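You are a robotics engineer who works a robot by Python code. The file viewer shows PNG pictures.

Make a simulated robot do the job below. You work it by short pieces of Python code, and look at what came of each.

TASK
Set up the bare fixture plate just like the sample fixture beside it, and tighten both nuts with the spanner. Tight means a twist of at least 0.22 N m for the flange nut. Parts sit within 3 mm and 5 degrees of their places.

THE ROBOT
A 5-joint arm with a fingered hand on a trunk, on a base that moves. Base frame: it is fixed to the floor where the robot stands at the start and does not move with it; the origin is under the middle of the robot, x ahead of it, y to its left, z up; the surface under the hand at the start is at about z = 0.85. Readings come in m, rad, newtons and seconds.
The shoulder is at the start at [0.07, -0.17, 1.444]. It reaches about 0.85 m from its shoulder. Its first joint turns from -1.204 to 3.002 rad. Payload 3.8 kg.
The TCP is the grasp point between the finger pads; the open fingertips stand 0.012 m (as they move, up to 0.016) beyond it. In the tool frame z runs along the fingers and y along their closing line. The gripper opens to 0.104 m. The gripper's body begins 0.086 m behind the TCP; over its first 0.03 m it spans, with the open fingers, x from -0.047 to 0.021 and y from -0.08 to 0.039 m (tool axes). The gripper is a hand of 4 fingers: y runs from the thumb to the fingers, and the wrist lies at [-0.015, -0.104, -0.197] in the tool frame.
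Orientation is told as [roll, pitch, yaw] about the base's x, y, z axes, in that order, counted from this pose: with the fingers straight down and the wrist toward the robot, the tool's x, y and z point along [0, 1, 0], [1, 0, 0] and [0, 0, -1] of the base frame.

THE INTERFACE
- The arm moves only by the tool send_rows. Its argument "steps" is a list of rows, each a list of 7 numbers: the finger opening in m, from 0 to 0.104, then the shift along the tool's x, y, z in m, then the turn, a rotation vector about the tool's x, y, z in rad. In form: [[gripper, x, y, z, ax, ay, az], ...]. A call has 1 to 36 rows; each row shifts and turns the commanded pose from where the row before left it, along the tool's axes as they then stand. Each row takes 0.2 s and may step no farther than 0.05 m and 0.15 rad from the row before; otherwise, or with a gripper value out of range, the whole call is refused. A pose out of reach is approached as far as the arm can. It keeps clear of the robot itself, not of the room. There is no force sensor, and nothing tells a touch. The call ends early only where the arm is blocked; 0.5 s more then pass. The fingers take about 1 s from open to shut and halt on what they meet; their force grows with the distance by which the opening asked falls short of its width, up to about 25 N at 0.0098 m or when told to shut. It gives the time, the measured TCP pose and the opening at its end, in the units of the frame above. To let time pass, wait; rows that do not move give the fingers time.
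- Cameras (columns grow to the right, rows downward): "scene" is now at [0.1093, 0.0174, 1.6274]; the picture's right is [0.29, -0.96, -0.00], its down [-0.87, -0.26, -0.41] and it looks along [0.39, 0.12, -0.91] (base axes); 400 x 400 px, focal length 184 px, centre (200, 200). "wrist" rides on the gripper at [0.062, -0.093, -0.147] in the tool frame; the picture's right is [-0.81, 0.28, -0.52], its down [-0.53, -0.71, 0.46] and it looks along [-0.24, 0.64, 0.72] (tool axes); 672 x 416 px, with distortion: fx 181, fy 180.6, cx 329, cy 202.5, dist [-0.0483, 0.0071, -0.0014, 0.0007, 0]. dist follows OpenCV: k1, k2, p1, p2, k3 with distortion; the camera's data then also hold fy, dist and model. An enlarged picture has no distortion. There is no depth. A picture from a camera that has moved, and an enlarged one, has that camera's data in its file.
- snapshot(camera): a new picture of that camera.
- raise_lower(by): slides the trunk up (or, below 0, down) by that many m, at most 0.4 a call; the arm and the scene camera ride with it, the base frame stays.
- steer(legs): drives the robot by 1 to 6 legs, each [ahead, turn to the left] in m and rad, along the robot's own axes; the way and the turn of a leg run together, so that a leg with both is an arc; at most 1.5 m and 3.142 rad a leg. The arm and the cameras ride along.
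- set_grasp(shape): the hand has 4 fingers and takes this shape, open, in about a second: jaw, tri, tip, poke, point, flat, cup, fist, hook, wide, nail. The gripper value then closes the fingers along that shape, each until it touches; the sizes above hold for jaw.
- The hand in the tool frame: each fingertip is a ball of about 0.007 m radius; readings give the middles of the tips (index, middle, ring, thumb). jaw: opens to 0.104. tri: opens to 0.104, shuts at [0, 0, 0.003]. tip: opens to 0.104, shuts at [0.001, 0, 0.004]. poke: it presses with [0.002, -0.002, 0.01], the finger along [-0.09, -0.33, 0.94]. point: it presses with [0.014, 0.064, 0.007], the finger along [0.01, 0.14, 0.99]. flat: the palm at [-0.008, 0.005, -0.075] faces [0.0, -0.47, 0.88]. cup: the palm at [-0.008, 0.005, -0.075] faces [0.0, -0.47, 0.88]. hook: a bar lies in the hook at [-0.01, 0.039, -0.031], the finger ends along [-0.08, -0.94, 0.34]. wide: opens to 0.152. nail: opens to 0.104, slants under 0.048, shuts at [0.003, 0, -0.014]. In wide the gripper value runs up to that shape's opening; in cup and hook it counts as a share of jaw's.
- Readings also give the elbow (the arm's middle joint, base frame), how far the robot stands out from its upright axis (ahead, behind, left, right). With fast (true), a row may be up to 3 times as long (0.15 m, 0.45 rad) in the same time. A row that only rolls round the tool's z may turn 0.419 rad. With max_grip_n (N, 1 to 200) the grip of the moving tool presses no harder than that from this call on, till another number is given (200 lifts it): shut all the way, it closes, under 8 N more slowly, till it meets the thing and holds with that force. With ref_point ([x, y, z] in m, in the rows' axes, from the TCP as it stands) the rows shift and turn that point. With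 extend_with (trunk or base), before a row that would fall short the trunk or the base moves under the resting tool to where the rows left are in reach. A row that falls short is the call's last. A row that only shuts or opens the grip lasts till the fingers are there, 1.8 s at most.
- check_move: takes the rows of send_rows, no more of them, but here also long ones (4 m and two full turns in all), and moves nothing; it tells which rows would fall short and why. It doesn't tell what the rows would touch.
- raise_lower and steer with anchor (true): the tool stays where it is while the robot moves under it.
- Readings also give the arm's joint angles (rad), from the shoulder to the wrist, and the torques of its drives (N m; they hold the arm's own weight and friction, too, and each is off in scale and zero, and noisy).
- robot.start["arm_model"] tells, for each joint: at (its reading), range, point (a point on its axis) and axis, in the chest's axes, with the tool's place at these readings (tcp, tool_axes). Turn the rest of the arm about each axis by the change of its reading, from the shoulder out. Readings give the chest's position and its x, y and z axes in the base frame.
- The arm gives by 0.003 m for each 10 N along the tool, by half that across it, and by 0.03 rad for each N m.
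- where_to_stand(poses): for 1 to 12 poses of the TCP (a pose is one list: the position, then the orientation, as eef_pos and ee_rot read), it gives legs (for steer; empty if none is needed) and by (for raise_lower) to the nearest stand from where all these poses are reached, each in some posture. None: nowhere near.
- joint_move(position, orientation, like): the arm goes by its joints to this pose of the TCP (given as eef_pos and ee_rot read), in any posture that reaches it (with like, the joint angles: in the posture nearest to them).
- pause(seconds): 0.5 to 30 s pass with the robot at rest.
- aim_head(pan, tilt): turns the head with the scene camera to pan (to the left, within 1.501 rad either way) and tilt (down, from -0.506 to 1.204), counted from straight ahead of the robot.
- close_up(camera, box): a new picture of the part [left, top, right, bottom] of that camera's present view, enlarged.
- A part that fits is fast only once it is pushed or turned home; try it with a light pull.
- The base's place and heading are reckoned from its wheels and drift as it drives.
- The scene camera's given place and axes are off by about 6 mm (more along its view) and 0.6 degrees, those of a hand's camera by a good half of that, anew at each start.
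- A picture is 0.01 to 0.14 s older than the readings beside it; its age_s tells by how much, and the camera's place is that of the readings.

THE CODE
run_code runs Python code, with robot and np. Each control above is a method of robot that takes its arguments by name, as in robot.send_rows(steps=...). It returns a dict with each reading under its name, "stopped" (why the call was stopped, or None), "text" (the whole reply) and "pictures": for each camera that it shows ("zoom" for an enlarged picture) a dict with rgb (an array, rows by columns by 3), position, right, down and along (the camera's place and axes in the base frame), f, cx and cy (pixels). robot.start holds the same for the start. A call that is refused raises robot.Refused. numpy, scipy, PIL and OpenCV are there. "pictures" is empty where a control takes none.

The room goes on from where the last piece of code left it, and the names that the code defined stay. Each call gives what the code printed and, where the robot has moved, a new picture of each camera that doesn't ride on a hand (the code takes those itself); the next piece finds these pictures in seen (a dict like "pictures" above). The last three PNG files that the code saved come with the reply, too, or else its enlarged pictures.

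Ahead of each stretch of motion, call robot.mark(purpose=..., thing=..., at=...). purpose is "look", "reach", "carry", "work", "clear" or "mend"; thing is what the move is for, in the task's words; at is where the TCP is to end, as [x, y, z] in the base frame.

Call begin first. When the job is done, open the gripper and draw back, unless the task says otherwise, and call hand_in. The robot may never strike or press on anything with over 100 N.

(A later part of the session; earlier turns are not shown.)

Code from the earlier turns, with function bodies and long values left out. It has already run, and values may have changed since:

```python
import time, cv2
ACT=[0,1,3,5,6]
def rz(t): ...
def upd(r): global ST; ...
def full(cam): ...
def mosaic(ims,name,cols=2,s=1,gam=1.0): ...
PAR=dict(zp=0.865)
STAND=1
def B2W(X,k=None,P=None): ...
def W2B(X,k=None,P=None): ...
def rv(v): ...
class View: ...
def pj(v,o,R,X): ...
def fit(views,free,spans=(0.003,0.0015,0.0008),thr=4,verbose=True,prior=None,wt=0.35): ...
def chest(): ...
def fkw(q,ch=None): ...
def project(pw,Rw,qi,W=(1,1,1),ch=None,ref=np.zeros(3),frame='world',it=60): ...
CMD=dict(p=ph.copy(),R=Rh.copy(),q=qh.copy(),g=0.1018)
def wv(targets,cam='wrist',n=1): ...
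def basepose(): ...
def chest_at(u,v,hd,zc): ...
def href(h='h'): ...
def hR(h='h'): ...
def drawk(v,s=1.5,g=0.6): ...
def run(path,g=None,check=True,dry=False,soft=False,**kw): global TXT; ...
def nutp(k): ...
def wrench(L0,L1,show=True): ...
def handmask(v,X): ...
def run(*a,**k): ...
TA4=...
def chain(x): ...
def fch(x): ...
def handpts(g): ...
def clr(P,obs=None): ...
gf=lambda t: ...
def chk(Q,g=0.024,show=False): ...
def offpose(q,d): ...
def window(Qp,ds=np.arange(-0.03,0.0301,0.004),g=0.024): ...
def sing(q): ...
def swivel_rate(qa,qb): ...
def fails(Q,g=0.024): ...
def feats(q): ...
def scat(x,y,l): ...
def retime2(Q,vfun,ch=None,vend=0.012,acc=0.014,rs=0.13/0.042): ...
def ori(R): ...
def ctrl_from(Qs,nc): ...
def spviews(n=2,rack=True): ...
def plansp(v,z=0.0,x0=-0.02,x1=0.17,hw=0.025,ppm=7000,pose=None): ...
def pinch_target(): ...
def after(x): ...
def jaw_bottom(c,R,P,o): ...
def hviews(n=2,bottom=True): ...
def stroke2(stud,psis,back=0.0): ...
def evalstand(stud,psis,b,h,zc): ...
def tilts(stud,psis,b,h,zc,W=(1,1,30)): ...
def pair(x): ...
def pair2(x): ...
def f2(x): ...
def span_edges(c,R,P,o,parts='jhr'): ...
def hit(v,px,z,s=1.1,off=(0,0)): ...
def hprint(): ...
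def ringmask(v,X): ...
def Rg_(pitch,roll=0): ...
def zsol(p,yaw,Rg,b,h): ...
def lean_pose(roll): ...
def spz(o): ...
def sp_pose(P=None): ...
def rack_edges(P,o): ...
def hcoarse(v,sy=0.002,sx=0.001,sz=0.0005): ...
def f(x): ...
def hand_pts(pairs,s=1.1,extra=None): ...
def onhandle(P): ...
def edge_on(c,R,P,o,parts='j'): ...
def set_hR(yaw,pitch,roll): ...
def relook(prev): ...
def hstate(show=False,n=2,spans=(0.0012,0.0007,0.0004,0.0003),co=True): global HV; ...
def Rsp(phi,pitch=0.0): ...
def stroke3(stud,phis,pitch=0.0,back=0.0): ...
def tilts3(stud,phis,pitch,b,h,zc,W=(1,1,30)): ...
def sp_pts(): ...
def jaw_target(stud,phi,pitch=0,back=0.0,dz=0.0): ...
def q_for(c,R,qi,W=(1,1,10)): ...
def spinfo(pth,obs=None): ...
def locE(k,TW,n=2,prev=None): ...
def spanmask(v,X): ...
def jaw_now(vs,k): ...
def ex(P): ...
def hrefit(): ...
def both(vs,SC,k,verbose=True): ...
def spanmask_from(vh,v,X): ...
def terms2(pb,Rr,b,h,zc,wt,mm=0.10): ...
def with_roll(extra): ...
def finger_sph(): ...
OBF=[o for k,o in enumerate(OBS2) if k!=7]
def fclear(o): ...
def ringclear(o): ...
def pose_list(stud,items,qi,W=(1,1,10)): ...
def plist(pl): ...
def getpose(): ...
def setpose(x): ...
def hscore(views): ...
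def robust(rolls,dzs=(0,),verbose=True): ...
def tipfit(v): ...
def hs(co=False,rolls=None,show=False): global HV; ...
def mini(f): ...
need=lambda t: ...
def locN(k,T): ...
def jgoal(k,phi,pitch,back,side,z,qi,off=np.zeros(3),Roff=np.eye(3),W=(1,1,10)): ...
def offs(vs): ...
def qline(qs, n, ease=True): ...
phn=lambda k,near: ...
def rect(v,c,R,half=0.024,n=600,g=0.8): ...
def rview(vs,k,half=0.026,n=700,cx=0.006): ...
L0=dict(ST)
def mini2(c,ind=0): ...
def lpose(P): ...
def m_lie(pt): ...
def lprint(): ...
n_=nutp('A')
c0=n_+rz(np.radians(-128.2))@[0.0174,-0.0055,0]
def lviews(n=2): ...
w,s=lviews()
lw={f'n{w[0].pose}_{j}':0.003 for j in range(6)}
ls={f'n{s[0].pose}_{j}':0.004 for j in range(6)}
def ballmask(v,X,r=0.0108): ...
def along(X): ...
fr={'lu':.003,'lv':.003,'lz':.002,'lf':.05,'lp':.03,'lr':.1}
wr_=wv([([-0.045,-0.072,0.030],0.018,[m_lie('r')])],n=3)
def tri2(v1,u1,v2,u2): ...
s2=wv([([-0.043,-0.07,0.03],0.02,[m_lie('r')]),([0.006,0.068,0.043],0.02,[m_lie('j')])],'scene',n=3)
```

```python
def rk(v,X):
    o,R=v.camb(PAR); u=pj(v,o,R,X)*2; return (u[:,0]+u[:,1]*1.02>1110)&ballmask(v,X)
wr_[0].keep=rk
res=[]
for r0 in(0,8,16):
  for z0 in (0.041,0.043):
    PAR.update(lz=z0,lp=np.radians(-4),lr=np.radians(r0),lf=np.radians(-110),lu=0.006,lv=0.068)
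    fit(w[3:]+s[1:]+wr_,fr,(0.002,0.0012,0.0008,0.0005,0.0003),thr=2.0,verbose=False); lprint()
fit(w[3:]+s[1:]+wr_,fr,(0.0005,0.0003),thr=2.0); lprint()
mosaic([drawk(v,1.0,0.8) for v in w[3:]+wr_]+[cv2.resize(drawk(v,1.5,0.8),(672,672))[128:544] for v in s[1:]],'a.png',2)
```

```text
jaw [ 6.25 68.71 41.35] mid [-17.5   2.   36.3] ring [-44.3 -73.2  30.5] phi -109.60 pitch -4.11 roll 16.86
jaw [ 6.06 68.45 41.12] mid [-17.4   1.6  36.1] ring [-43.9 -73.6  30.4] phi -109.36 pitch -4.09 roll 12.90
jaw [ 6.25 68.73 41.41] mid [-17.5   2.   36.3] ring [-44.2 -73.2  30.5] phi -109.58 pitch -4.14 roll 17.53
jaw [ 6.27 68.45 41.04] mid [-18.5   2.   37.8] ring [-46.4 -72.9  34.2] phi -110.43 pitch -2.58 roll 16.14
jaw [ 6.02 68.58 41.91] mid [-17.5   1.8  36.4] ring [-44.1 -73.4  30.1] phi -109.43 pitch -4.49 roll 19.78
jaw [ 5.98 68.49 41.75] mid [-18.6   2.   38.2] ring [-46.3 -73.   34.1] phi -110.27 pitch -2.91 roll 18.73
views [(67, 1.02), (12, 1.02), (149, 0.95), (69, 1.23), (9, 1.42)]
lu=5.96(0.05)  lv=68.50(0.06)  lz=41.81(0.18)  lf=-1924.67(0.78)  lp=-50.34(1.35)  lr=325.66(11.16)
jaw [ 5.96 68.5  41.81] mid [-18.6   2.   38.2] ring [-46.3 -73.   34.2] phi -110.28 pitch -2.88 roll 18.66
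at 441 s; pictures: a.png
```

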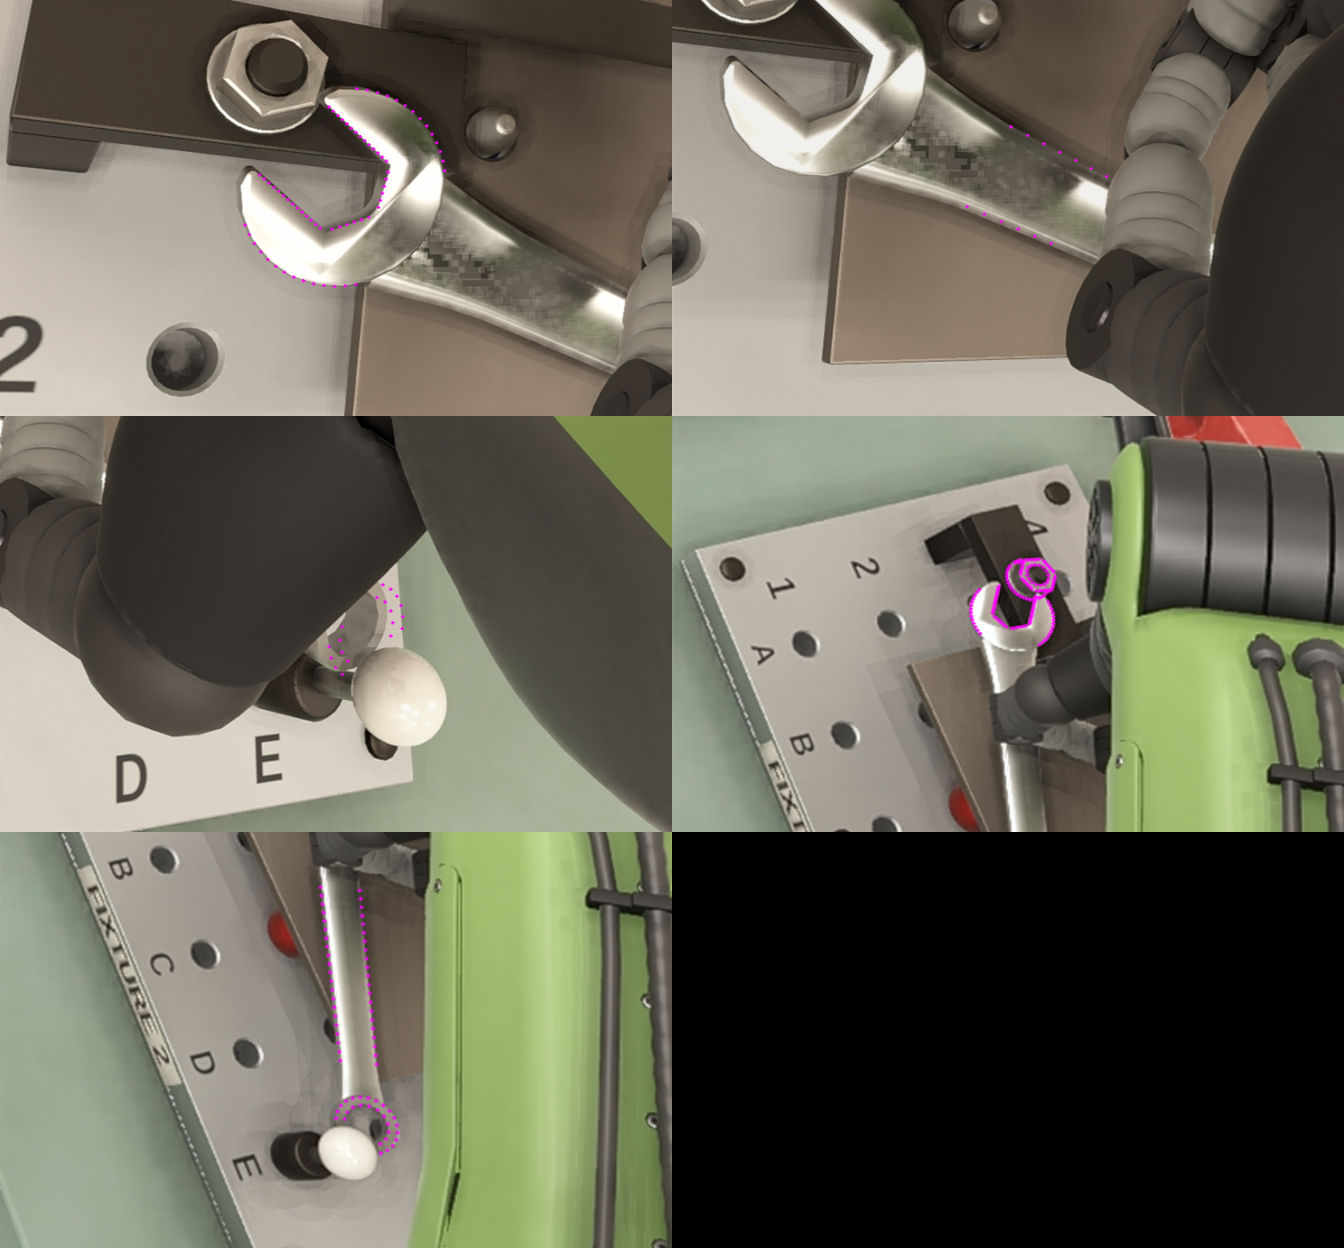

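```python
PAR.update(lu=0.0061,lv=0.0685,lz=0.0416,lf=np.radians(-109.45),lp=np.radians(-4.25),lr=np.radians(12.5))
fit(w[3:]+s[1:]+wr_,{**fr,'lr':0.01},(0.0008,0.0005,0.0003),thr=2.0); lprint()
mosaic([drawk(v,1.0,0.8) for v in w[3:]+wr_]+[cv2.resize(drawk(v,1.5,0.8),(672,672))[128:544] for v in s[2:]],'a.png',2)
print('vision-reading',(w[0].toolb()[0]-W2B(ST['eef_pos']))*1e3,'vision-cmd',(w[0].toolb()[0]-W2B(CMD['p']))*1e3)
cl,Rl=lpose(PAR); print(OBF)
for X in(0.072,0.078,0.085):
  for dp in(0,4):
    setpose([0.002+X-0.071,-0.0005,-0.008,-2.7,1.2,-12])
    cX=cl+Rl@[X,0,0]; Rt=Rsp(np.degrees(PAR['lf']),np.degrees(PAR['lp'])+dp)
    q=q_for(cX-Rt@[X,0,0],Rt,CMD['q'],(1,5,10)); o=[*fkw(q),q]
    print(X,dp,(W2B(o[0])*1e3).round(1),end=' '); plist([o])
```

```text
views [(67, 0.89), (12, 1.02), (149, 1.08), (69, 1.16), (9, 1.6)]
lu=6.20(0.05)  lv=68.59(0.06)  lz=40.99(0.18)  lf=-1909.63(0.70)  lp=-69.86(1.27)  lr=220.31(7.61)
jaw [ 6.2  68.59 40.99] mid [-17.3   1.8  36. ] ring [-43.9 -73.5  30.4] phi -109.41 pitch -4.00 roll 12.62
vision-reading [-0.3147  0.6535 -0.7638] vision-cmd [0.0472 0.404  0.3494]
[([0.016, 0.076, 0], [0.024, 0.084, 0.05]), ([0.016, -0.084, 0], [0.024, -0.076, 0.05]), ([0.038, -0.06, 0], [0.043, 0.06, 0.06]), ([-0.04, -0.06, 0], [0.043, 0.06, 0.031]), ([0.016, 0.036, 0], [0.024, 0.044, 0.038]), ([-0.09, -0.13, -0.02], [0.09, 0.13, 0]), ([0.14, -0.23, -0.02], [0.2, 0.23, 0.03]), ([0.009, -0.112, 0], [0.031, -0.049, 0.04]), ([-0.166, -0.9, -0.05], [0.5, 0.6, -0.02]), ([-0.09, 0.21, -0.02], [0.09, 0.47, 0.06])]
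0.072 0 [-19.6  -0.2  28.8] jaw [ 6.  68.8 40.8] phi -109.4 pitch -3.2 roll 0.3 finger 3.6 (4) ball 3.9 [-0.18  0.45  1.63 -1.39  1.54]
0.072 4 [-19.5  -0.8  27.3] jaw [ 6.4 68.6 36.1] phi -109.4 pitch -0.7 roll -0.2 finger 1.6 (4) ball 2.0 [-0.15  0.44  1.6  -1.43  1.5 ]
0.078 0 [-22.   -5.8  28.9] jaw [ 5.9 68.9 40.8] phi -109.4 pitch -3.0 roll 0.5 finger 3.7 (19) ball 3.4 [-0.19  0.45  1.64 -1.39  1.54]
0.078 4 [-21.8  -6.3  27.6] jaw [ 6.3 68.7 35.6] phi -109.4 pitch -0.2 roll -0.1 finger 2.0 (4) ball 1.3 [-0.16  0.44  1.61 -1.44  1.51]
0.085 0 [-24.7 -12.2  28.8] jaw [ 5.8 69.  40.7] phi -109.4 pitch -2.9 roll 0.7 finger 3.5 (19) ball 3.2 [-0.21  0.46  1.66 -1.39  1.55]
0.085 4 [-24.5 -12.8  28. ] jaw [ 6.2 68.8 35. ] phi -109.4 pitch 0.3 roll 0.1 finger 2.5 (4) ball 0.6 [-0.18  0.45  1.63 -1.44  1.51]
at 441 s; pictures: a.png
```

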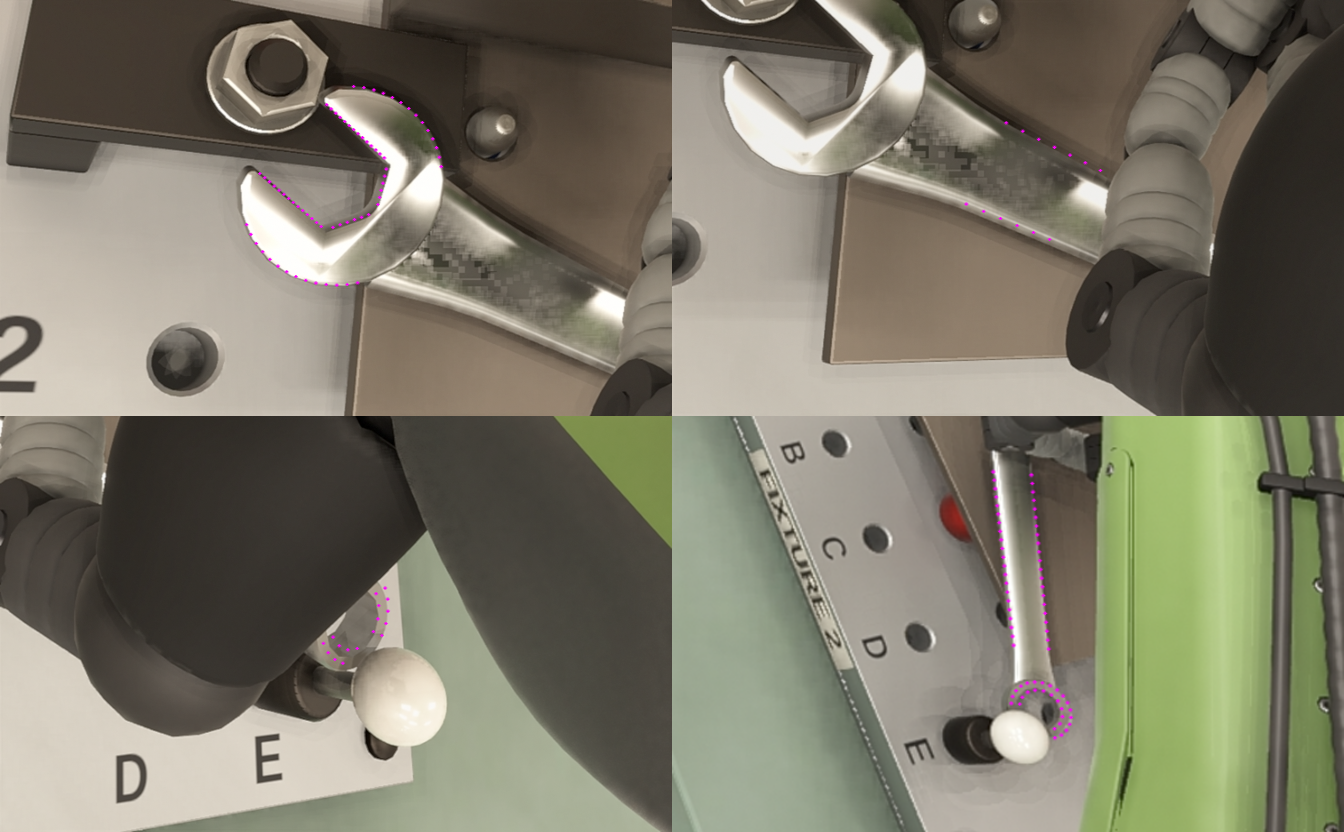

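```python
XP=0.077
def pickpose(X,dz=0.0,dy=0.0,zt=-0.008,off=np.zeros(3),qi=None,dp=0.0):
    cl,Rl=lpose(PAR); setpose([0.002+X-0.071,-0.0005,zt,-2.7,1.2,-12])
    cX=cl+Rl@[X,0,0]+[0,0,dz]+rz(PAR['lf'])@[0,dy,0]-off; pt=np.degrees(PAR['lp'])+dp; p2=pt
    q=CMD['q'] if qi is None else qi
    Rt=Rsp(np.degrees(PAR['lf']),pt)
    # keep the pinch point exact
    for _ in range(4):
        q=project(B2W(cX),rz(PAR['sa%d'%STAND])@Rsp(np.degrees(PAR['lf']),p2)@hR().T,q,(1,5,10),None,href()+hR()@[X,0,0])
        o=[*fkw(q),q]; p2+=pt-np.degrees(np.arcsin(spz(o)[1][2,0]))
    return o
offv=w[0].toolb()[0]-W2B(CMD['p'])
hov=pickpose(XP,0.009,off=offv); pk=pickpose(XP,0,off=offv); plist([hov,pk]); print(W2B(hov[0]),W2B(pk[0]))
pth=qline([CMD['q'],hov[2]],5); f_=fails([o[2] for o in pth],0.021); print(f_)
if not f_[0]:
    robot.mark(purpose='mend',thing='spanner that slipped from the pinch',at=[float(x) for x in pk[0]])
    run(pth,[0.006,0.012,0.018,0.021,0.021])
    print(ST['opening'],ST['fingertips'])
    plist([pk])
    w,s=lviews(); 
    t_=wv([(W2B(pk[0])+[0,0,0.012],0.03,[m_lie('h')])],n=2)
    mosaic([drawk(t_[0],2,0.8)],'a.png',1); mosaic([drawk(s[2],2,0.8)],'b.png',1)
```

```text
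jaw [ 5.5 68.8 49.2] phi -109.3 pitch -4.0 roll 1.0 finger 10.8 (19) ball -1.0 [-0.21  0.46  1.68 -1.4   1.56]
jaw [ 5.8 68.5 40.4] phi -109.4 pitch -4.0 roll 0.5 finger 2.0 (19) ball 6.0 [-0.2   0.45  1.64 -1.37  1.55]
[-0.0218 -0.0048  0.036 ] [-0.0216 -0.005   0.0272]
([], '')
t 442.9 bench mm [-21.   -7.   39.2] err mm [ 0.8 -2.2  3.2] rot err [ 4. -6.  1.] yaw -21.5 tilt 11.1 open 0.027 chest z 1.4794 tq [2.28, 7.25, 3.13, 0.19, 0.11]
0.027 [[0.0021, 0.0233, -0.0136], [-0.0086, -0.0041, -0.0467], [-0.0252, -0.0064, -0.055], [0.0014, -0.0193, -0.015]]
jaw [ 5.8 68.5 40.4] phi -109.4 pitch -4.0 roll 0.5 finger -4.7 (9) ball 6.0 [-0.2   0.45  1.64 -1.37  1.55]
at 443 s; pictures: scene, a.png, b.png
```

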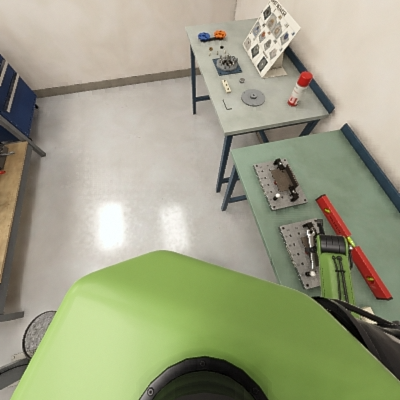

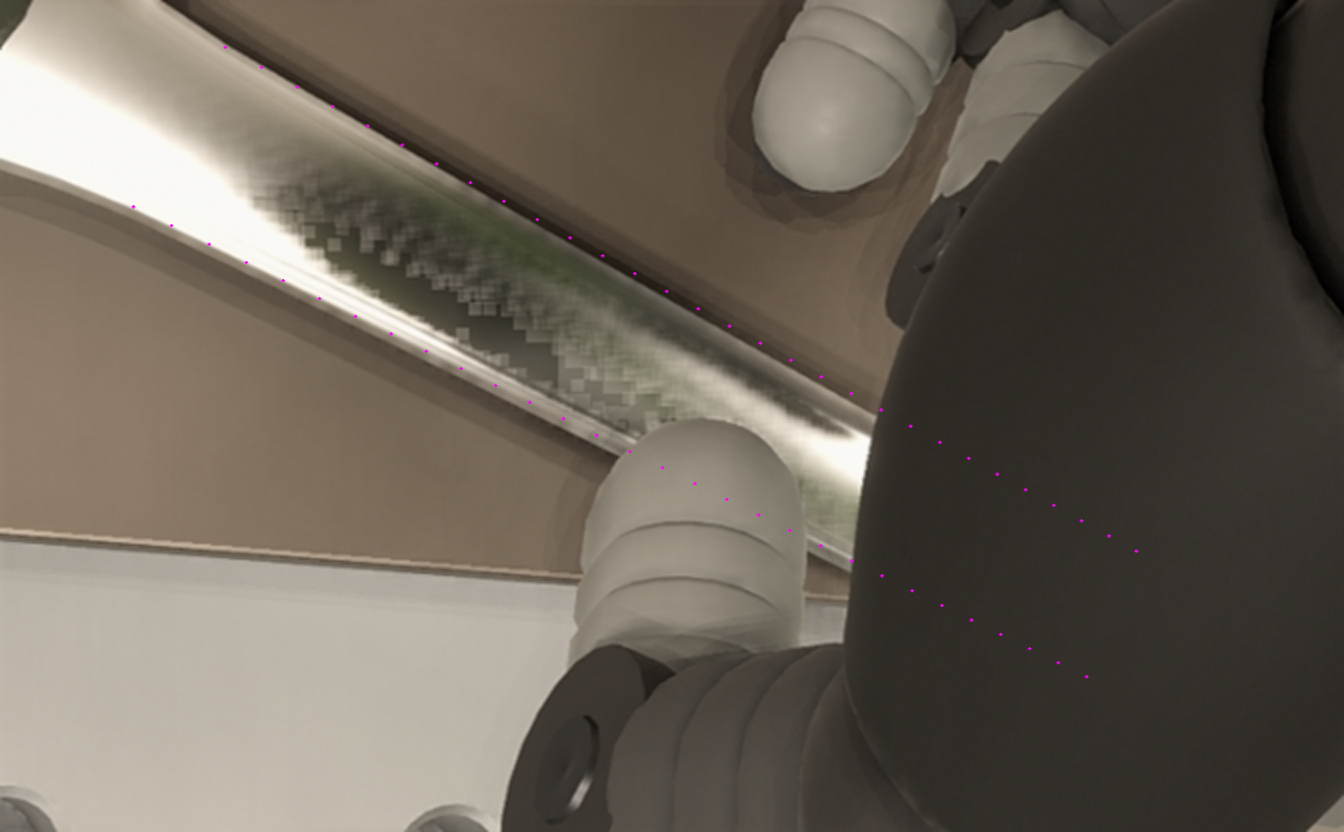

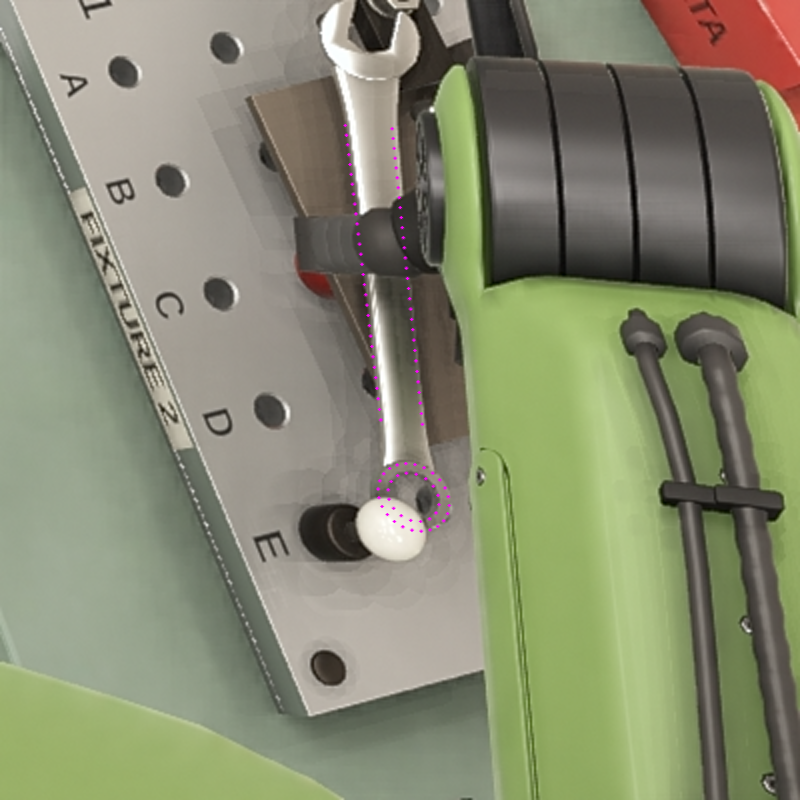

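```python
w,s=lviews()
print(ST['opening'],ST['fingertips'],(W2B(ST['eef_pos'])-W2B(CMD['p']))*1e3, chest()[0])
lw={f'n{w[0].pose}_{j}':0.003 for j in range(6)}; ls={f'n{s[0].pose}_{j}':0.004 for j in range(6)}
fit(w[:3],{**lw,'kAa':.05},(0.002,0.001,0.0005,0.0003),prior={j:0 for j in lw},thr=2.5)
print('vision-reading',(w[0].toolb()[0]-W2B(ST['eef_pos']))*1e3,'vision-cmd',(w[0].toolb()[0]-W2B(CMD['p']))*1e3,np.degrees(PAR['kAa']))
w_=full('wrist')
t_=wv([([0.02,-0.015,0.05],0.04,['pwork'])],n=2)
for j in range(6): PAR[f'n{t_[0].pose}_{j}']=PAR[f'n{w[0].pose}_{j}']
C_,r_=finger_sph(); tb,Rt=w[0].toolb(); P_=tb+C_@Rt.T
print(np.c_[P_*1e3,r_*1e3,(clr(P_,OBF)-r_)*1e3].round(1))
im=drawk(t_[0],2,0.6); o_,R_=t_[0].camb(PAR)
for p,r in zip(P_[:10],r_[:10]):
    u=pj(t_[0],o_,R_,p[None])[0]*2; rr=r/((p-o_)@R_[:,2])*t_[0].p['f']*2
    cv2.circle(im,(int(u[0]),int(u[1])),int(rr),(0,255,255),1)
mosaic([im],'a.png',1); mosaic([drawk(v,1.0,0.8) for v in w[2:4]],'b.png',2)
```

```text
0.027 [[0.0021, 0.0233, -0.0136], [-0.0086, -0.0041, -0.0467], [-0.0252, -0.0064, -0.055], [0.0014, -0.0193, -0.015]] [ 0.9294 -2.3488  3.0977] [-0.138  -0.1518  1.4794]
views [(123, 0.41), (50, 1.18), (77, 0.38)]
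kAa=378.13(14.57)
vision-reading [ 0.4552  0.4696 -0.2299] vision-cmd [ 1.3846 -1.8793  2.8678] 21.66531812435356
[[  3.7 -14.4  48.1   7.2   9.9]
 [  9.1 -16.6  48.4   7.5   9.9]
 [ 14.5 -18.7  48.7   7.9   9.8]
 [ 19.9 -20.9  48.9   8.2   9.7]
 [ 19.9 -20.9  48.9   9.    8.9]
 [ 22.8 -22.2  52.8   9.    6.2]
 [ 25.6 -23.6  56.7   9.    3.4]
 [ 28.5 -24.9  60.6   9.    0.5]
 [ 31.4 -26.2  64.5   9.   -1. ]
 [ 34.3 -27.6  68.3   9.    0.1]
 [-35.4  -0.   57.3   8.5  17.8]
 [-40.6   1.9  60.3   9.   20.4]
 [-45.8   3.8  63.4   9.5  23.4]
 [-50.9   5.8  66.5  10.   27.1]
 [-56.1   7.7  69.5  10.5  31.3]
 [-56.1   7.7  69.5  12.   29.8]
 [-56.1   7.2  79.7  12.   39.3]
 [-56.1   6.7  89.8  12.   49. ]
 [-56.1   6.2  99.9  12.   58.8]
 [ -1.2 -12.1  41.    1.5   8.5]
 [-32.2  -0.8  47.5   1.5  15. ]
 [ -7.3 -23.1  71.7   9.   31.7]
 [ 12.8 -31.   67.7   9.   17.3]
 [-13.6 -38.9  70.9   9.   30.6]
 [  6.5 -46.7  66.9   9.   18.1]]
at 443 s; pictures: a.png, b.png
```

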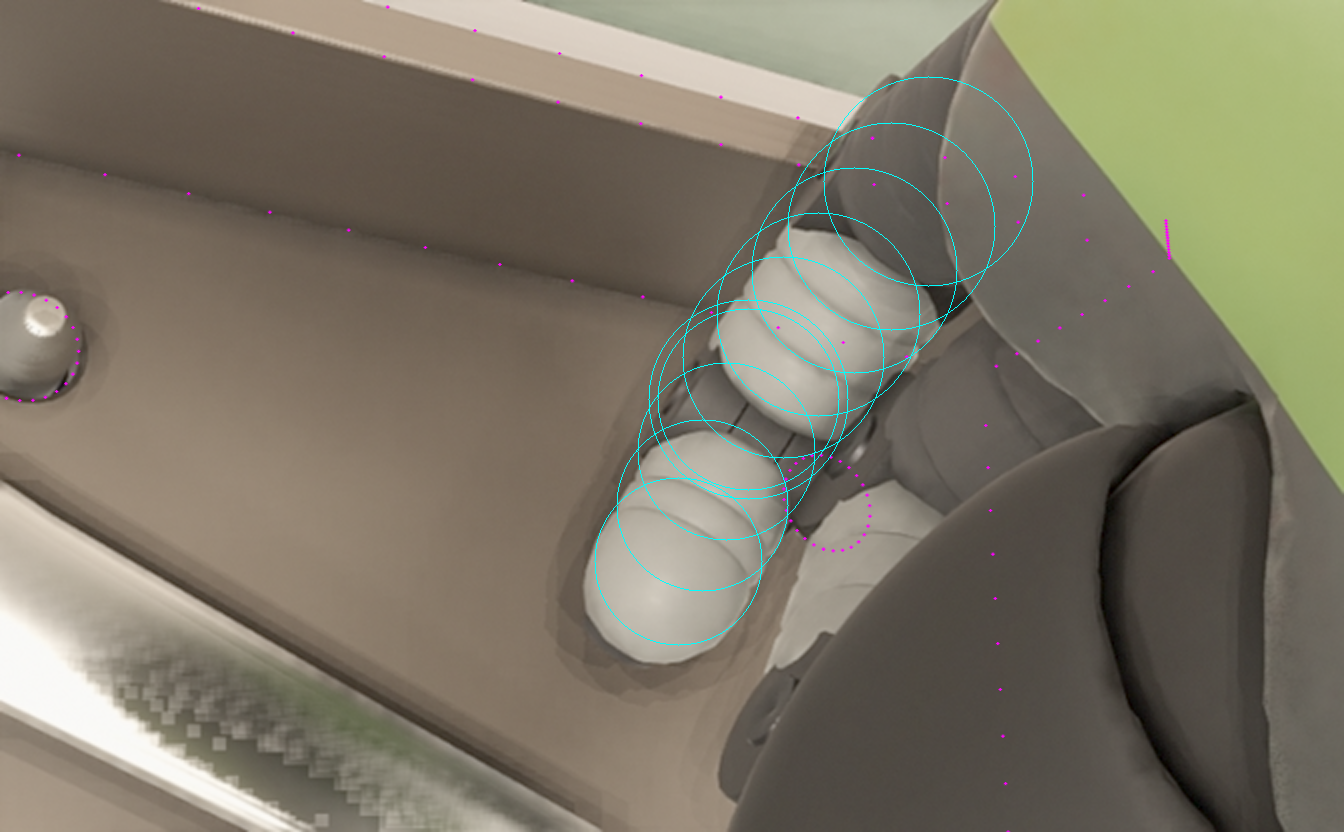

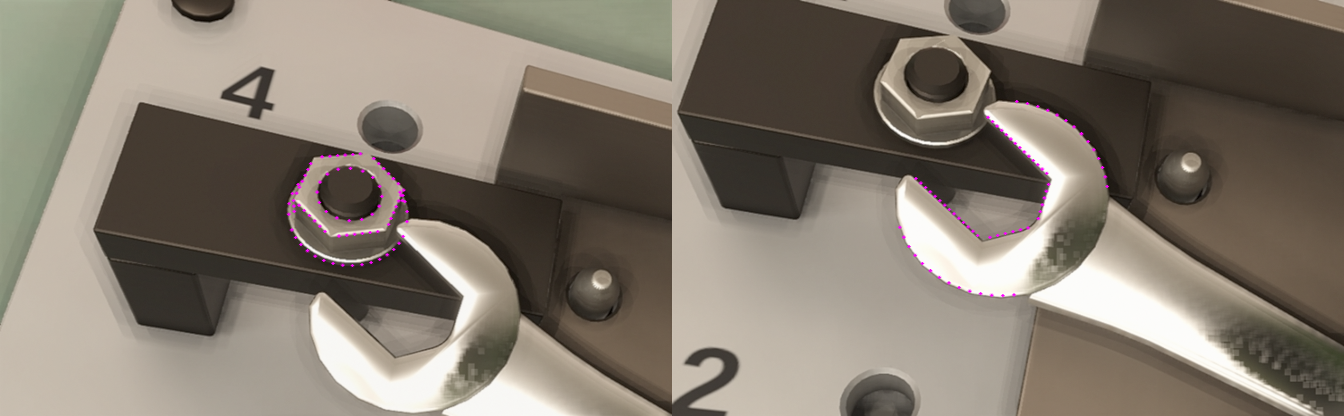

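```python
seenS={}
def scan(o,d=0):
    if isinstance(o,View):
        st=o.st
        if isinstance(st,dict) and 'fingertips' in st: seenS[round(st.get('time',0),1)]=st
    elif isinstance(o,dict) and 'fingertips' in o: seenS[round(o.get('time',0),1)]=o
    elif isinstance(o,(list,tuple)) and d<3 and len(o)<500:
        for x in o: scan(x,d+1)
    elif isinstance(o,dict) and d<2 and len(o)<300:
        for x in o.values(): scan(x,d+1)
for k,o in list(globals().items()):
    if k not in('seenS',): scan(o)
for t in sorted(seenS):
    st=seenS[t]; ft=np.array(st['fingertips'])*1e3
    if st.get('shape')=='nail': print(t,st['opening'],ft[0].round(1),ft[3].round(1),np.round(np.array(st['joint torques'])[ACT],2))
print(ST.keys())
wrench(L0,ST)
print(TXT[:1500])
```

```text
Traceback (most recent call last):
  File "code347", line 12, in <module>
    if k not in('seenS',): scan(o)
                           ~~~~^^^
  File "code347", line 8, in scan
    for x in o: scan(x,d+1)
                ~~~~^^^^^^^
  File "code347", line 4, in scan
    st=o.st
       ^^^^
AttributeError: 'View' object has no attribute 'st'
at 443 s; pictures: none, as the robot has not moved
```

```python
def scan(o,d=0):
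    if isinstance(o,View):
        st=getattr(o,'st',None)
        if isinstance(st,dict) and 'fingertips' in st: seenS[round(st.get('time',0),1)]=st
    elif isinstance(o,dict) and 'fingertips' in o: seenS[round(o.get('time',0),1)]=o
    elif isinstance(o,(list,tuple)) and d<3 and len(o)<500:
        for x in o: scan(x,d+1)
    elif isinstance(o,dict) and d<2 and len(o)<300:
        for x in o.values(): scan(x,d+1)
for k,o in list(globals().items()):
    if k not in('seenS',): scan(o)
for t in sorted(seenS):
    st=seenS[t]; ft=np.array(st['fingertips'])*1e3
    if st.get('shape')=='nail': print(t,st['opening'],ft[0].round(1),ft[3].round(1),np.round(np.array(st['joint torques'])[ACT],2))
print(ST.keys())
wrench(L0,ST)
print(TXT[:1500])
```

```text
0.095 [-0.4 53.7  3.6] [  0.  -56.2   3.2] [-0.46  7.37  3.77 -0.05  0.04]
246.8 0.0931 [-0.3 54.8  3.9] [  0.  -56.2   3.2] [-0.54  6.7   3.88 -0.19  0.03]
254.2 0.0919 [-0.4 53.3  2.1] [  0.  -56.2   3.2] [-0.07  6.55  3.58 -0.16  0.02]
257.2 0.0238 [  2.6  19.  -14.1] [  1.5 -19.8 -15. ] [-1.43  7.34  2.67  0.07  0.01]
258.8 0.0238 [  2.6  19.  -14.1] [  1.5 -19.8 -15. ] [-0.61  6.45  2.42  0.21  0.05]
260.3 0.0238 [  2.6  19.  -14.1] [  1.5 -19.8 -15. ] [-2.23  6.54  2.96  0.41  0.04]
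261.5 0.0241 [  2.6  18.1 -14. ] [  1.5 -19.8 -15. ] [-2.81  6.75  2.77  0.22  0.1 ]
262.0 0.0241 [  2.6  18.1 -14. ] [  1.5 -19.8 -15. ] [-3.27  6.34  1.68  0.16  0.07]
262.7 0.0156 [  2.6  13.1 -13.8] [  2.1 -16.1 -13.9] [-3.77  5.58  1.63 -0.01 -0.02]
264.0 0.0111 [  2.8  12.  -13.6] [  3.2 -14.9 -15. ] [-2.87  6.95  3.35  0.39  0.02]
266.4 0.0111 [  2.8  12.  -13.6] [  3.2 -14.9 -15. ] [ 0.47  7.3   1.81 -0.31  0.05]
268.5 0.0111 [  3.   11.9 -14.2] [  3.2 -14.9 -15. ] [ 0.13  7.76  2.18 -0.27  0.02]
269.8 0.0111 [  3.   11.9 -14.2] [  2.  -14.5 -14.7] [-0.58  7.96  2.6   0.08  0.07]
270.5 0.0111 [  3.   11.9 -14.2] [  2.  -14.5 -14.7] [-0.51  7.54  2.33 -0.02  0.03]
271.3 0.012 [  2.9  13.  -13.6] [  1.8 -14.3 -15.3] [-1.39  6.58  2.42  0.2   0.  ]
273.7 0.0119 [  2.9  13.  -13.6] [  2.  -14.  -15.7] [2.02 5.65 3.23 0.17 0.04]
276.1 0.0955 [-0.3 53.7  4.6] [ -0.7 -54.6   3.1] [ 0.72  7.24  3.84 -0.2   0.12]
281.3 0.0929 [ 0.3 53.2  4.4] [ -0.7 -54.6   3.1] [ 1.5   6.85  3.7  -0.14  0.02]
288.6 0.0929 [ 0.2 51.6  3.8] [ -0.7 -54.6   3.1] [ 0.46  7.13  3.86 -0.17  0.02]
290.6 0.0932 [ 0.9 53.9  4. ] [ -0.7 -54.6   3.1] [-2.31  7.75  2.74 -0.49  0.11]
291.3 0.0922 [ 0.9 53.9  4. ] [ -0.7 -54.6   3.1] [-2.11  7.58  2.13 -0.92  0.08]
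292.3 0.0921 [ 0.  55.5  2.8] [ -0.7 -54.6   3.1] [-2.37  6.86  2.64 -0.94  0.05]
293.2 0.0922 [ 0.1 53.8  3.9] [ -0.7 -54.6   3.1] [-3.46  5.94  3.29 -0.93  0.09]
294.0 0.0918 [-1.  51.9  4. ] [ -0.7 -54.6   3.1] [-1.75  4.23  4.68 -0.13  0.03]
295.5 0.0952 [ 0.7 52.7  3.6] [ -0.7 -54.6   3.1] [ 1.3   5.25  4.69  0.61 -0.05]
296.1 0.0954 [ 1.5 55.   4. ] [ -0.7 -54.6   3.1] [1.35 4.8  4.73 0.4  0.  ]
296.9 0.0954 [-1.2 52.3  3.8] [ -0.7 -54.6   3.1] [2.23 5.65 4.4  0.63 0.07]
298.0 0.0916 [-0.3 53.5  2.3] [ -0.7 -54.6   3.1] [ 1.42  6.29  3.62 -0.14  0.02]
302.9 0.0926 [ 0.6 53.1  3.9] [ -0.7 -54.6   3.1] [ 1.35  6.35  3.82 -0.17  0.11]
307.7 0.0953 [-0.6 52.6  4.3] [ -0.7 -54.6   3.1] [ 0.59  6.11  3.98 -0.21  0.03]
315.4 0.0958 [-4.4 56.9  2. ] [ -0.7 -54.6   3.1] [-0.89  6.24  4.4   0.21  0.06]
321.8 0.0954 [ 0.2 51.9  3.8] [ -0.7 -54.6   3.1] [ 0.69  6.38  4.07 -0.2   0.06]
326.8 0.0948 [-0.2 53.8  3.4] [ -0.7 -54.6   3.1] [ 0.95  6.41  3.77 -0.12  0.01]
331.7 0.0925 [ 1.4 47.3  5.1] [ -0.7 -54.6   3.1] [ 0.67  6.34  4.11 -0.23  0.04]
336.6 0.0956 [ 0.5 49.2  5.3] [ -0.7 -54.6   3.1] [ 0.74  7.17  4.05 -0.2   0.08]
341.5 0.0956 [ 0.4 48.6  4.7] [ -0.7 -54.6   3.1] [ 1.02  6.52  3.59 -0.16  0.01]
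346.4 0.0956 [ 0.5 51.5  3.8] [ -0.7 -54.6   3.1] [ 0.85  6.35  3.78 -0.1   0.02]
349.7 0.0956 [-0.6 50.6  4.7] [ -0.7 -54.6   3.1] [0.32 5.92 4.66 0.58 0.13]
353.7 0.0956 [ 0.3 52.8  4.2] [ -0.7 -54.6   3.1] [1.9  5.52 4.42 0.26 0.01]
358.6 0.0956 [-0.3 54.   3.8] [ -0.7 -54.6   3.1] [1.73 5.51 4.85 0.39 0.11]
363.4 0.0935 [ 1.8 49.8  4.8] [ -0.7 -54.6   3.1] [0.86 5.56 4.01 0.06 0.1 ]
369.1 0.0228 [  2.5  18.8 -13.2] [  2.2 -20.2 -15. ] [-2.27 11.32 -2.95 -0.23  0.1 ]
370.4 0.0228 [  2.5  18.8 -13.2] [  2.2 -20.2 -15. ] [-2.29 11.44 -3.17 -0.27  0.09]
372.0 0.0228 [  2.5  18.8 -13.2] [  2.2 -20.2 -15. ] [-1.14 10.81 -3.16 -0.28  0.02]
372.7 0.023 [  2.7  18.1 -13.6] [  2.2 -20.2 -15. ] [-2.11 10.25 -3.07 -0.15  0.01]
373.6 0.0137 [  3.   12.4 -14.2] [  1.8 -14.2 -15. ] [-2.27  8.8  -2.83 -0.03  0.  ]
374.3 0.0104 [  2.7  11.5 -15. ] [  1.4 -13.6 -16.1] [-2.68  8.96 -2.17  0.3   0.04]
377.0 0.0 [  5.3   3.1 -15.1] [  1.9  -6.1 -17. ] [-1.57 10.47 -3.51 -0.27  0.03]
379.3 0.024 [  2.2  18.8 -13.4] [  3.2 -19.9 -14.8] [-1.96 11.79 -3.31 -0.13  0.09]
382.2 0.024 [  2.2  18.8 -13.4] [  3.2 -19.9 -14.8] [-1.16 10.98 -3.21 -0.15  0.02]
383.7 0.0169 [  3.   13.  -15.3] [  2.1 -14.9 -16.6] [-2.16  8.09 -1.99  0.01 -0.09]
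385.0 0.0106 [  4.   11.  -15.1] [  3.4 -13.7 -15.8] [-2.86  9.37 -2.5  -0.07 -0.03]
385.8 0.009 [  3.2  10.4 -13.5] [  3.4 -13.7 -15.8] [-2.24 11.96 -3.71 -0.04  0.11]
386.7 0.0073 [  3.6  10.1 -14.7] [  3.3 -13.3 -14.9] [-1.16 11.87 -3.87  0.04  0.09]
387.7 0.0073 [  4.5   9.2 -13.9] [  3.3 -13.3 -14.9] [-1.75 12.01 -3.35 -0.09  0.07]
388.7 0.0073 [  4.5   9.2 -13.9] [  3.3 -13.3 -14.9] [-1.52 11.82 -3.6  -0.08  0.08]
389.6 0.0073 [  4.5   9.2 -13.9] [  3.3 -13.3 -14.9] [-1.23 12.22 -3.95  0.04  0.12]
390.8 0.0073 [  4.5   9.2 -13.9] [  3.3 -13.3 -14.9] [-2.04 12.32 -3.86  0.01  0.14]
393.4 0.0068 [  4.5   9.2 -13.9] [  3.3 -13.3 -14.9] [-4.39 11.68 -3.44  0.08  0.07]
395.6 0.0282 [  1.8  21.  -14.9] [  2.2 -21.9 -15.4] [-3.96 11.06 -3.24  0.03  0.06]
396.7 0.0282 [  1.8  21.  -14.9] [  2.2 -21.9 -15.4] [-4.14 11.59 -3.44  0.15  0.08]
413.6 0.0959 [-0.4 58.1  1.8] [ -0.5 -60.3   2.3] [-3.64 11.62 -2.92  0.01  0.08]
418.2 0.0345 [  2.1  21.1 -14.3] [  2.2 -23.  -15.4] [-4.04 11.54 -2.83  0.03  0.05]
419.4 0.0245 [  0.9  19.7 -14.4] [  1.6 -20.2 -14.5] [-3.87 11.1  -2.31 -0.08  0.02]
420.9 0.0246 [  0.9  19.7 -14.4] [  1.6 -20.2 -14.5] [-4.62 12.1  -2.3   0.09  0.1 ]
421.7 0.0246 [  0.9  19.7 -14.4] [  1.6 -20.2 -14.5] [-4.45 11.85 -2.54 -0.07  0.08]
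423.2 0.0092 [  4.3  10.7 -14. ] [  2.7 -12.8 -15.9] [-3.79 11.7  -2.73  0.08  0.07]
423.7 0.0089 [  4.3  10.7 -14. ] [  2.7 -12.8 -15.9] [-4.36 12.09 -2.5   0.04  0.07]
424.6 0.0088 [  4.3  10.7 -14. ] [  2.3 -12.8 -14.7] [-4.61 12.33 -2.95  0.14  0.11]
426.2 0.0088 [  4.3  10.7 -14. ] [  2.3 -12.8 -14.7] [-4.59 12.46 -2.94  0.14  0.13]
427.9 0.0088 [  4.3  10.7 -14. ] [  2.3 -12.8 -14.7] [-3.67 11.58 -2.84  0.08  0.04]
431.1 0.0074 [  3.6   9.8 -14.2] [  2.1 -12.2 -14.4] [-2.81  9.26  0.61  0.05  0.12]
432.6 0.007 [  4.3   7.9 -14.2] [  2.1 -12.2 -14.4] [-2.61  8.64  0.91 -0.05  0.06]
433.6 0.0068 [  4.3   7.9 -14.2] [  2.1 -12.2 -14.4] [-2.62  8.48  0.87 -0.02  0.05]
438.1 0.0059 [  2.6   9.4 -12.9] [  2.1 -12.2 -14.4] [ 4.38  6.54  4.14 -0.14  0.08]
439.5 0.0059 [  2.6   9.4 -12.9] [  2.1 -12.2 -14.4] [ 4.85  7.42  4.55 -0.13  0.04]
441.4 0.0029 [  4.6   4.9 -15.5] [  3.2  -7.9 -17.8] [5.15 6.98 3.86 0.14 0.07]
442.9 0.027 [  2.1  23.3 -13.6] [  1.4 -19.3 -15. ] [2.28 7.25 3.13 0.19 0.11]
dict_keys(['stopped', 'time', 'eef_pos', 'ee_rot', 'opening', 'shape', 'fingertips', 'joint angles', 'joint torques', 'elbow', "joints allow a turn about the tool's z of", 'trunk travel left (down, up)', 'robot x, y, heading', 'stands out', 'chest position', 'chest axes', 'head pan, tilt'])
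tcp [-2.6 -1.2  7.6] [-1.81  0.45  0.29  0.04  0.02]
index [-3.2 -1.2  7.4] [-1.96  0.23  0.29  0.04  0.04]
middle [-2.6 -0.8  7.5] [-1.73  0.44  0.29  0.03  0.04]
thumb [-2.2 -1.4  7.7] [-1.77  0.57  0.28  0.05  0.  ]
ringk [-2.2 -0.4  7.3] [-1.49  0.74  0.28  0.04  0.06]
pip [-3.7 -0.6  6.7] [-1.95  0.    0.27  0.08  0.1 ]
palm [-1.9 -0.   7.4] [-1.35  0.61  0.3   0.04  0.01]
thenar [-2.3 -2.2  7.9] [-1.96  0.66  0.28  0.08  0.01]
cam [-1.6 -2.   2.5] [-2.85 -0.05 -0.82  0.38  0.03]
time: 442.9
eef_pos: [0.2956, 0.1285, 0.9067]
ee_rot: [0.045, 0.188, -0.015]
opening: 0.027
shape: nail
fingertips: [[0.0021, 0.0233, -0.0136], [-0.0086, -0.0041, -0.0467], [-0.0252, -0.0064, -0.055], [0.0014, -0.0193, -0.015]]
joint angles: [-0.211, 0.468, 0.0, 1.686, 0.0, -1.398, 1.56]
joint torques: [2.28, 7.25, 0.57, 3.13, -0.07, 0.19, 0.11]
elbow: [0.1868, -0.1689, 1.1752]
joints allow a turn about the tool's z of: [0.175, 0.0]
trunk travel left (down, up): [-0.931, 0.009]
robot x, y, heading: [-0.1385, -0.1524, 1.412]
stands out: [0.408, 0.272, 0.309, 0.452]
chest position: [-0.138, -0.1518, 1.4794]
chest axes: [[0.1593, 0.9872, 0.0004], [-0.9872, 0.1593, -0.0007], [-0.0007, -0.0003, 1.0]]
head pan, tilt: [0.293, 1.152]
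at 443 s; pictures: none, as the robot has not moved
```

```python
def roll_at(c,phi,pitch,X,ch,qi):
    p2=pitch;ph=phi;q=qi
    for _ in range(5):
        q=project(B2W(c),rz(PAR['sa%d'%STAND])@Rsp(ph,p2)@hR().T,q,(1,5,10),ch,href()+hR()@[X,0,0])
        o=[*fkw(q,ch),q]; R=spz(o)[1]; p2+=pitch-np.degrees(np.arcsin(R[2,0])); ph+=phi-np.degrees(np.arctan2(R[1,0],R[0,0]))
    return np.degrees(np.arcsin(R[2,1])),o
setpose([0.002+0.003,-0.0005,-0.008,-2.7,1.2,0])
cl,Rl=lpose(PAR); b0,h0=basepose()
nA=nutp('A')*[1,1,0]+[0,0,0.046]; nE=nutp('E')*[1,1,0]+[0,0,0.046]
for b,h,zc in[(b0,h0,1.478),(b0,66,1.478),(b0,70,1.478),(b0,74,1.478),(b0,h0,1.43),(b0,66,1.43),(b0,h0,1.39),(b0,64,1.39)]:
    ch=chest_at(b[0],b[1],h,zc)
    r1,o1=roll_at(cl+Rl@[0.074,0,0],-109.4,-4,0.074,ch,CMD['q'])
    r2,o2=roll_at(nA,-113.5,3.5,0,ch,CMD['q'])
    r3,o3=roll_at(nA,-140,0,0,ch,CMD['q'])
    r4,o4=roll_at(nE,-72.3,-2,0,ch,np.array([-0.87,1.0,1.5,-0.45,1.65]))
    print(np.round(b[:2],3),round(h,1),zc,'pick %.1f engA %.1f endA %.1f engE %.1f'%(r1,r2,r3,r4),o1[2].round(2),o2[2].round(2),o3[2].round(2),o4[2].round(2))
```

```text
[-0.525 -0.119] 60.5 1.478 pick -10.9 engA -11.6 endA -14.4 engE -0.1 [-0.24  0.47  1.72 -1.39  1.58] [-0.12  0.45  1.66 -1.56  1.54] [ 0.01  0.35  1.53 -1.74  1.92] [-0.69  0.88  1.59 -0.6   1.48]
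[-0.525 -0.119] 66 1.478 pick -8.5 engA -8.0 endA -9.5 engE -3.0 [-0.3   0.52  1.73 -1.42  1.71] [-0.18  0.51  1.66 -1.59  1.65] [-0.07  0.41  1.57 -1.75  2.04] [-0.82  0.96  1.58 -0.55  1.68]
[-0.525 -0.119] 70 1.478 pick -6.3 engA -5.0 endA -5.7 engE -5.3 [-0.37  0.57  1.73 -1.4   1.82] [-0.25  0.55  1.68 -1.6   1.75] [-0.11  0.45  1.57 -1.78  2.11] [-0.92  1.01  1.56 -0.51  1.82]
[-0.525 -0.119] 74 1.478 pick -3.6 engA -1.7 endA -1.7 engE -7.9 [-0.45  0.63  1.71 -1.35  1.94] [-0.31  0.6   1.66 -1.58  1.84] [-0.16  0.48  1.57 -1.8   2.19] [-1.02  1.04  1.53 -0.46  1.95]
[-0.525 -0.119] 60.5 1.43 pick -8.2 engA -9.7 endA -12.9 engE -0.9 [-0.27  0.52  1.89 -1.49  1.62] [-0.12  0.48  1.83 -1.74  1.54] [ 0.    0.38  1.7  -1.89  1.93] [-0.87  1.11  1.76 -0.67  1.76]
[-0.525 -0.119] 66 1.43 pick -5.8 engA -5.0 endA -7.3 engE -6.4 [-0.33  0.57  1.89 -1.56  1.74] [-0.18  0.56  1.8  -1.73  1.65] [-0.07  0.45  1.72 -1.92  2.03] [-1.09  1.29  1.73 -0.58  2.08]
[-0.525 -0.119] 60.5 1.39 pick -7.4 engA -8.2 endA -11.4 engE -4.4 [-0.23  0.53  2.   -1.7   1.59] [-0.08  0.51  1.92 -1.9   1.51] [ 0.02  0.41  1.82 -2.03  1.92] [-1.09  1.43  1.9  -0.72  2.13]
[-0.525 -0.119] 64 1.39 pick -4.8 engA -4.4 endA -7.7 engE -7.7 [-0.3   0.59  2.   -1.67  1.7 ] [-0.14  0.57  1.9  -1.85  1.61] [-0.03  0.45  1.83 -2.05  1.98] [-1.17  1.45  1.89 -0.7   2.22]
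at 443 s; pictures: none, as the robot has not moved
```

```python
am=robot.start['arm_model']; 
print({k:(v if k!='joints' else [(j.get('range')) for j in v]) for k,v in am.items()} if isinstance(am,dict) else am)
ft0=ST['fingertips']
def with_ft(ft,fn):
    old=ST['fingertips']; ST['fingertips']=ft
    try: return fn()
    finally: ST['fingertips']=old
FT_OPEN=[[0.0026,0.019,-0.014],0,0,[0.002,-0.018,-0.015]]; FT_HOLD=[[0.004,0.013,-0.014],0,0,[0.0025,-0.0128,-0.015]]
FT_OPEN[1]=FT_OPEN[2]=FT_HOLD[1]=FT_HOLD[2]=[0,0,0]
for b,h,zc in[(b0,70,1.478),(b0,72,1.478),(b0,74,1.478),(b0,72,1.45),(b0+[0.02,0,0],70,1.478),(b0+[-0.02,0,0],72,1.478),(b0+[0,0.03,0],70,1.478)]:
    ch=chest_at(b[0],b[1],h,zc)
    r1,o1=roll_at(cl+Rl@[0.074,0,0]-[0,0,0.001],-109.4,-4,0.074,ch,CMD['q'])
    r2,o2=roll_at(nA,-113.5,3.5,0,ch,CMD['q'])
    r3,o3=roll_at(nA,-140,0,0,ch,CMD['q'])
    r4,o4=roll_at(nE,-72.3,-2,0,ch,np.array([-0.87,1.0,1.5,-0.45,1.65]))
    r5,o5=roll_at(nE,-100,-2,0,ch,o4[2])
    print(np.round(b[:2],3),round(h,1),zc,'pick %.1f engA %.1f endA %.1f engE %.1f endE %.1f'%(r1,r2,r3,r4,r5),o1[2].round(2),o3[2].round(2),o4[2].round(2),o5[2].round(2),with_ft(FT_OPEN,lambda:np.round(fclear(o1),4)),with_ft(FT_HOLD,lambda:np.round(fclear(o2),4)))
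```

```text
{'at': [-0.92468, 2.31169, 0.0, 1.52455, 0.0, 0.0466, 2.31151], 'range': [[-1.15192, 2.96706], [-0.40143, 2.56563], [0.0, 0.0], [0.03491, 2.51327], [0.0, 0.0], [-2.00713, 2.00713], [-3.00197, 3.00197]], 'point': [[0.0699, -0.1, 0.0001], [0.0699, -0.1692, 0.0001], [0.1248, -0.2444, 0.0415], [0.2707, -0.4197, 0.1145], [0.3427, -0.4447, 0.057], [0.4634, -0.4513, -0.0931], [0.4965, -0.4513, -0.1371]], 'axis': [[0.0, -1.0, 0.0003], [-0.6021, 0.0002, 0.7984], [0.0, 0.0, 0.0], [0.5891, 0.675, 0.4441], [0.0, 0.0, 0.0], [0.5891, 0.675, 0.4441], [0.6019, 0.0, -0.7985]], 'slides': [False, False, False, False, False, False, False], 'tcp': [0.5679, -0.4363, -0.2904], 'tool_axes': [[-0.0002, 1.0, -0.0002], [1.0, 0.0002, 0.0002], [0.0002, -0.0002, -1.0]]}
[-0.525 -0.119] 70 1.478 pick -6.3 engA -5.0 endA -5.7 engE -5.3 endE -1.8 [-0.37  0.57  1.72 -1.4   1.81] [-0.11  0.45  1.57 -1.78  2.11] [-0.92  1.01  1.56 -0.51  1.82] [-0.85  0.87  1.73 -1.    2.08] [ 0.0047 19.    ] [0.014 6.   ]
[-0.525 -0.119] 72 1.478 pick -5.6 engA -3.3 endA -3.7 engE -6.6 endE -1.8 [-0.42  0.59  1.76 -1.4   1.88] [-0.13  0.47  1.57 -1.79  2.15] [-0.97  1.03  1.54 -0.49  1.89] [-0.9   0.89  1.73 -0.99  2.15] [ 0.0101 19.    ] [0.0103 6.    ]
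[-0.525 -0.119] 74 1.478 pick -3.7 engA -1.7 endA -1.7 engE -7.9 endE -1.9 [-0.45  0.63  1.7  -1.35  1.94] [-0.16  0.48  1.57 -1.8   2.19] [-1.02  1.04  1.53 -0.46  1.95] [-0.94  0.9   1.72 -0.98  2.21] [0.0006 9.    ] [0.0072 6.    ]
[-0.525 -0.119] 72 1.45 pick -2.8 engA -1.3 endA -2.1 engE -9.5 endE -0.5 [-0.44  0.64  1.8  -1.44  1.92] [-0.14  0.49  1.67 -1.89  2.15] [-1.14  1.22  1.63 -0.48  2.13] [-1.    0.99  1.83 -1.04  2.28] [ 0.0012 19.    ] [0.0073 6.    ]
[-0.505 -0.119] 70 1.478 pick -7.8 engA -6.5 endA -7.0 engE -6.7 endE -3.1 [-0.39  0.54  1.77 -1.43  1.81] [-0.14  0.43  1.63 -1.79  2.13] [-0.95  1.    1.61 -0.55  1.83] [-0.87  0.85  1.78 -1.03  2.08] [ 0.0053 19.    ] [0.0199 6.    ]
[-0.545 -0.119] 72 1.478 pick -3.3 engA -2.0 endA -2.5 engE -5.1 endE -0.5 [-0.39  0.62  1.65 -1.33  1.88] [-0.1   0.49  1.51 -1.77  2.13] [-0.94  1.03  1.48 -0.45  1.88] [-0.87  0.9   1.67 -0.96  2.15] [ 0.0014 19.    ] [0.007 6.   ]
[-0.525 -0.089] 70 1.478 pick -4.7 engA -3.0 endA -3.4 engE -7.6 endE -2.5 [-0.45  0.61  1.73 -1.34  1.87] [-0.19  0.48  1.62 -1.77  2.14] [-1.    1.04  1.52 -0.42  1.88] [-0.94  0.92  1.71 -0.93  2.16] [ 0.002 19.   ] [0.0096 6.    ]
at 443 s; pictures: none, as the robot has not moved
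```

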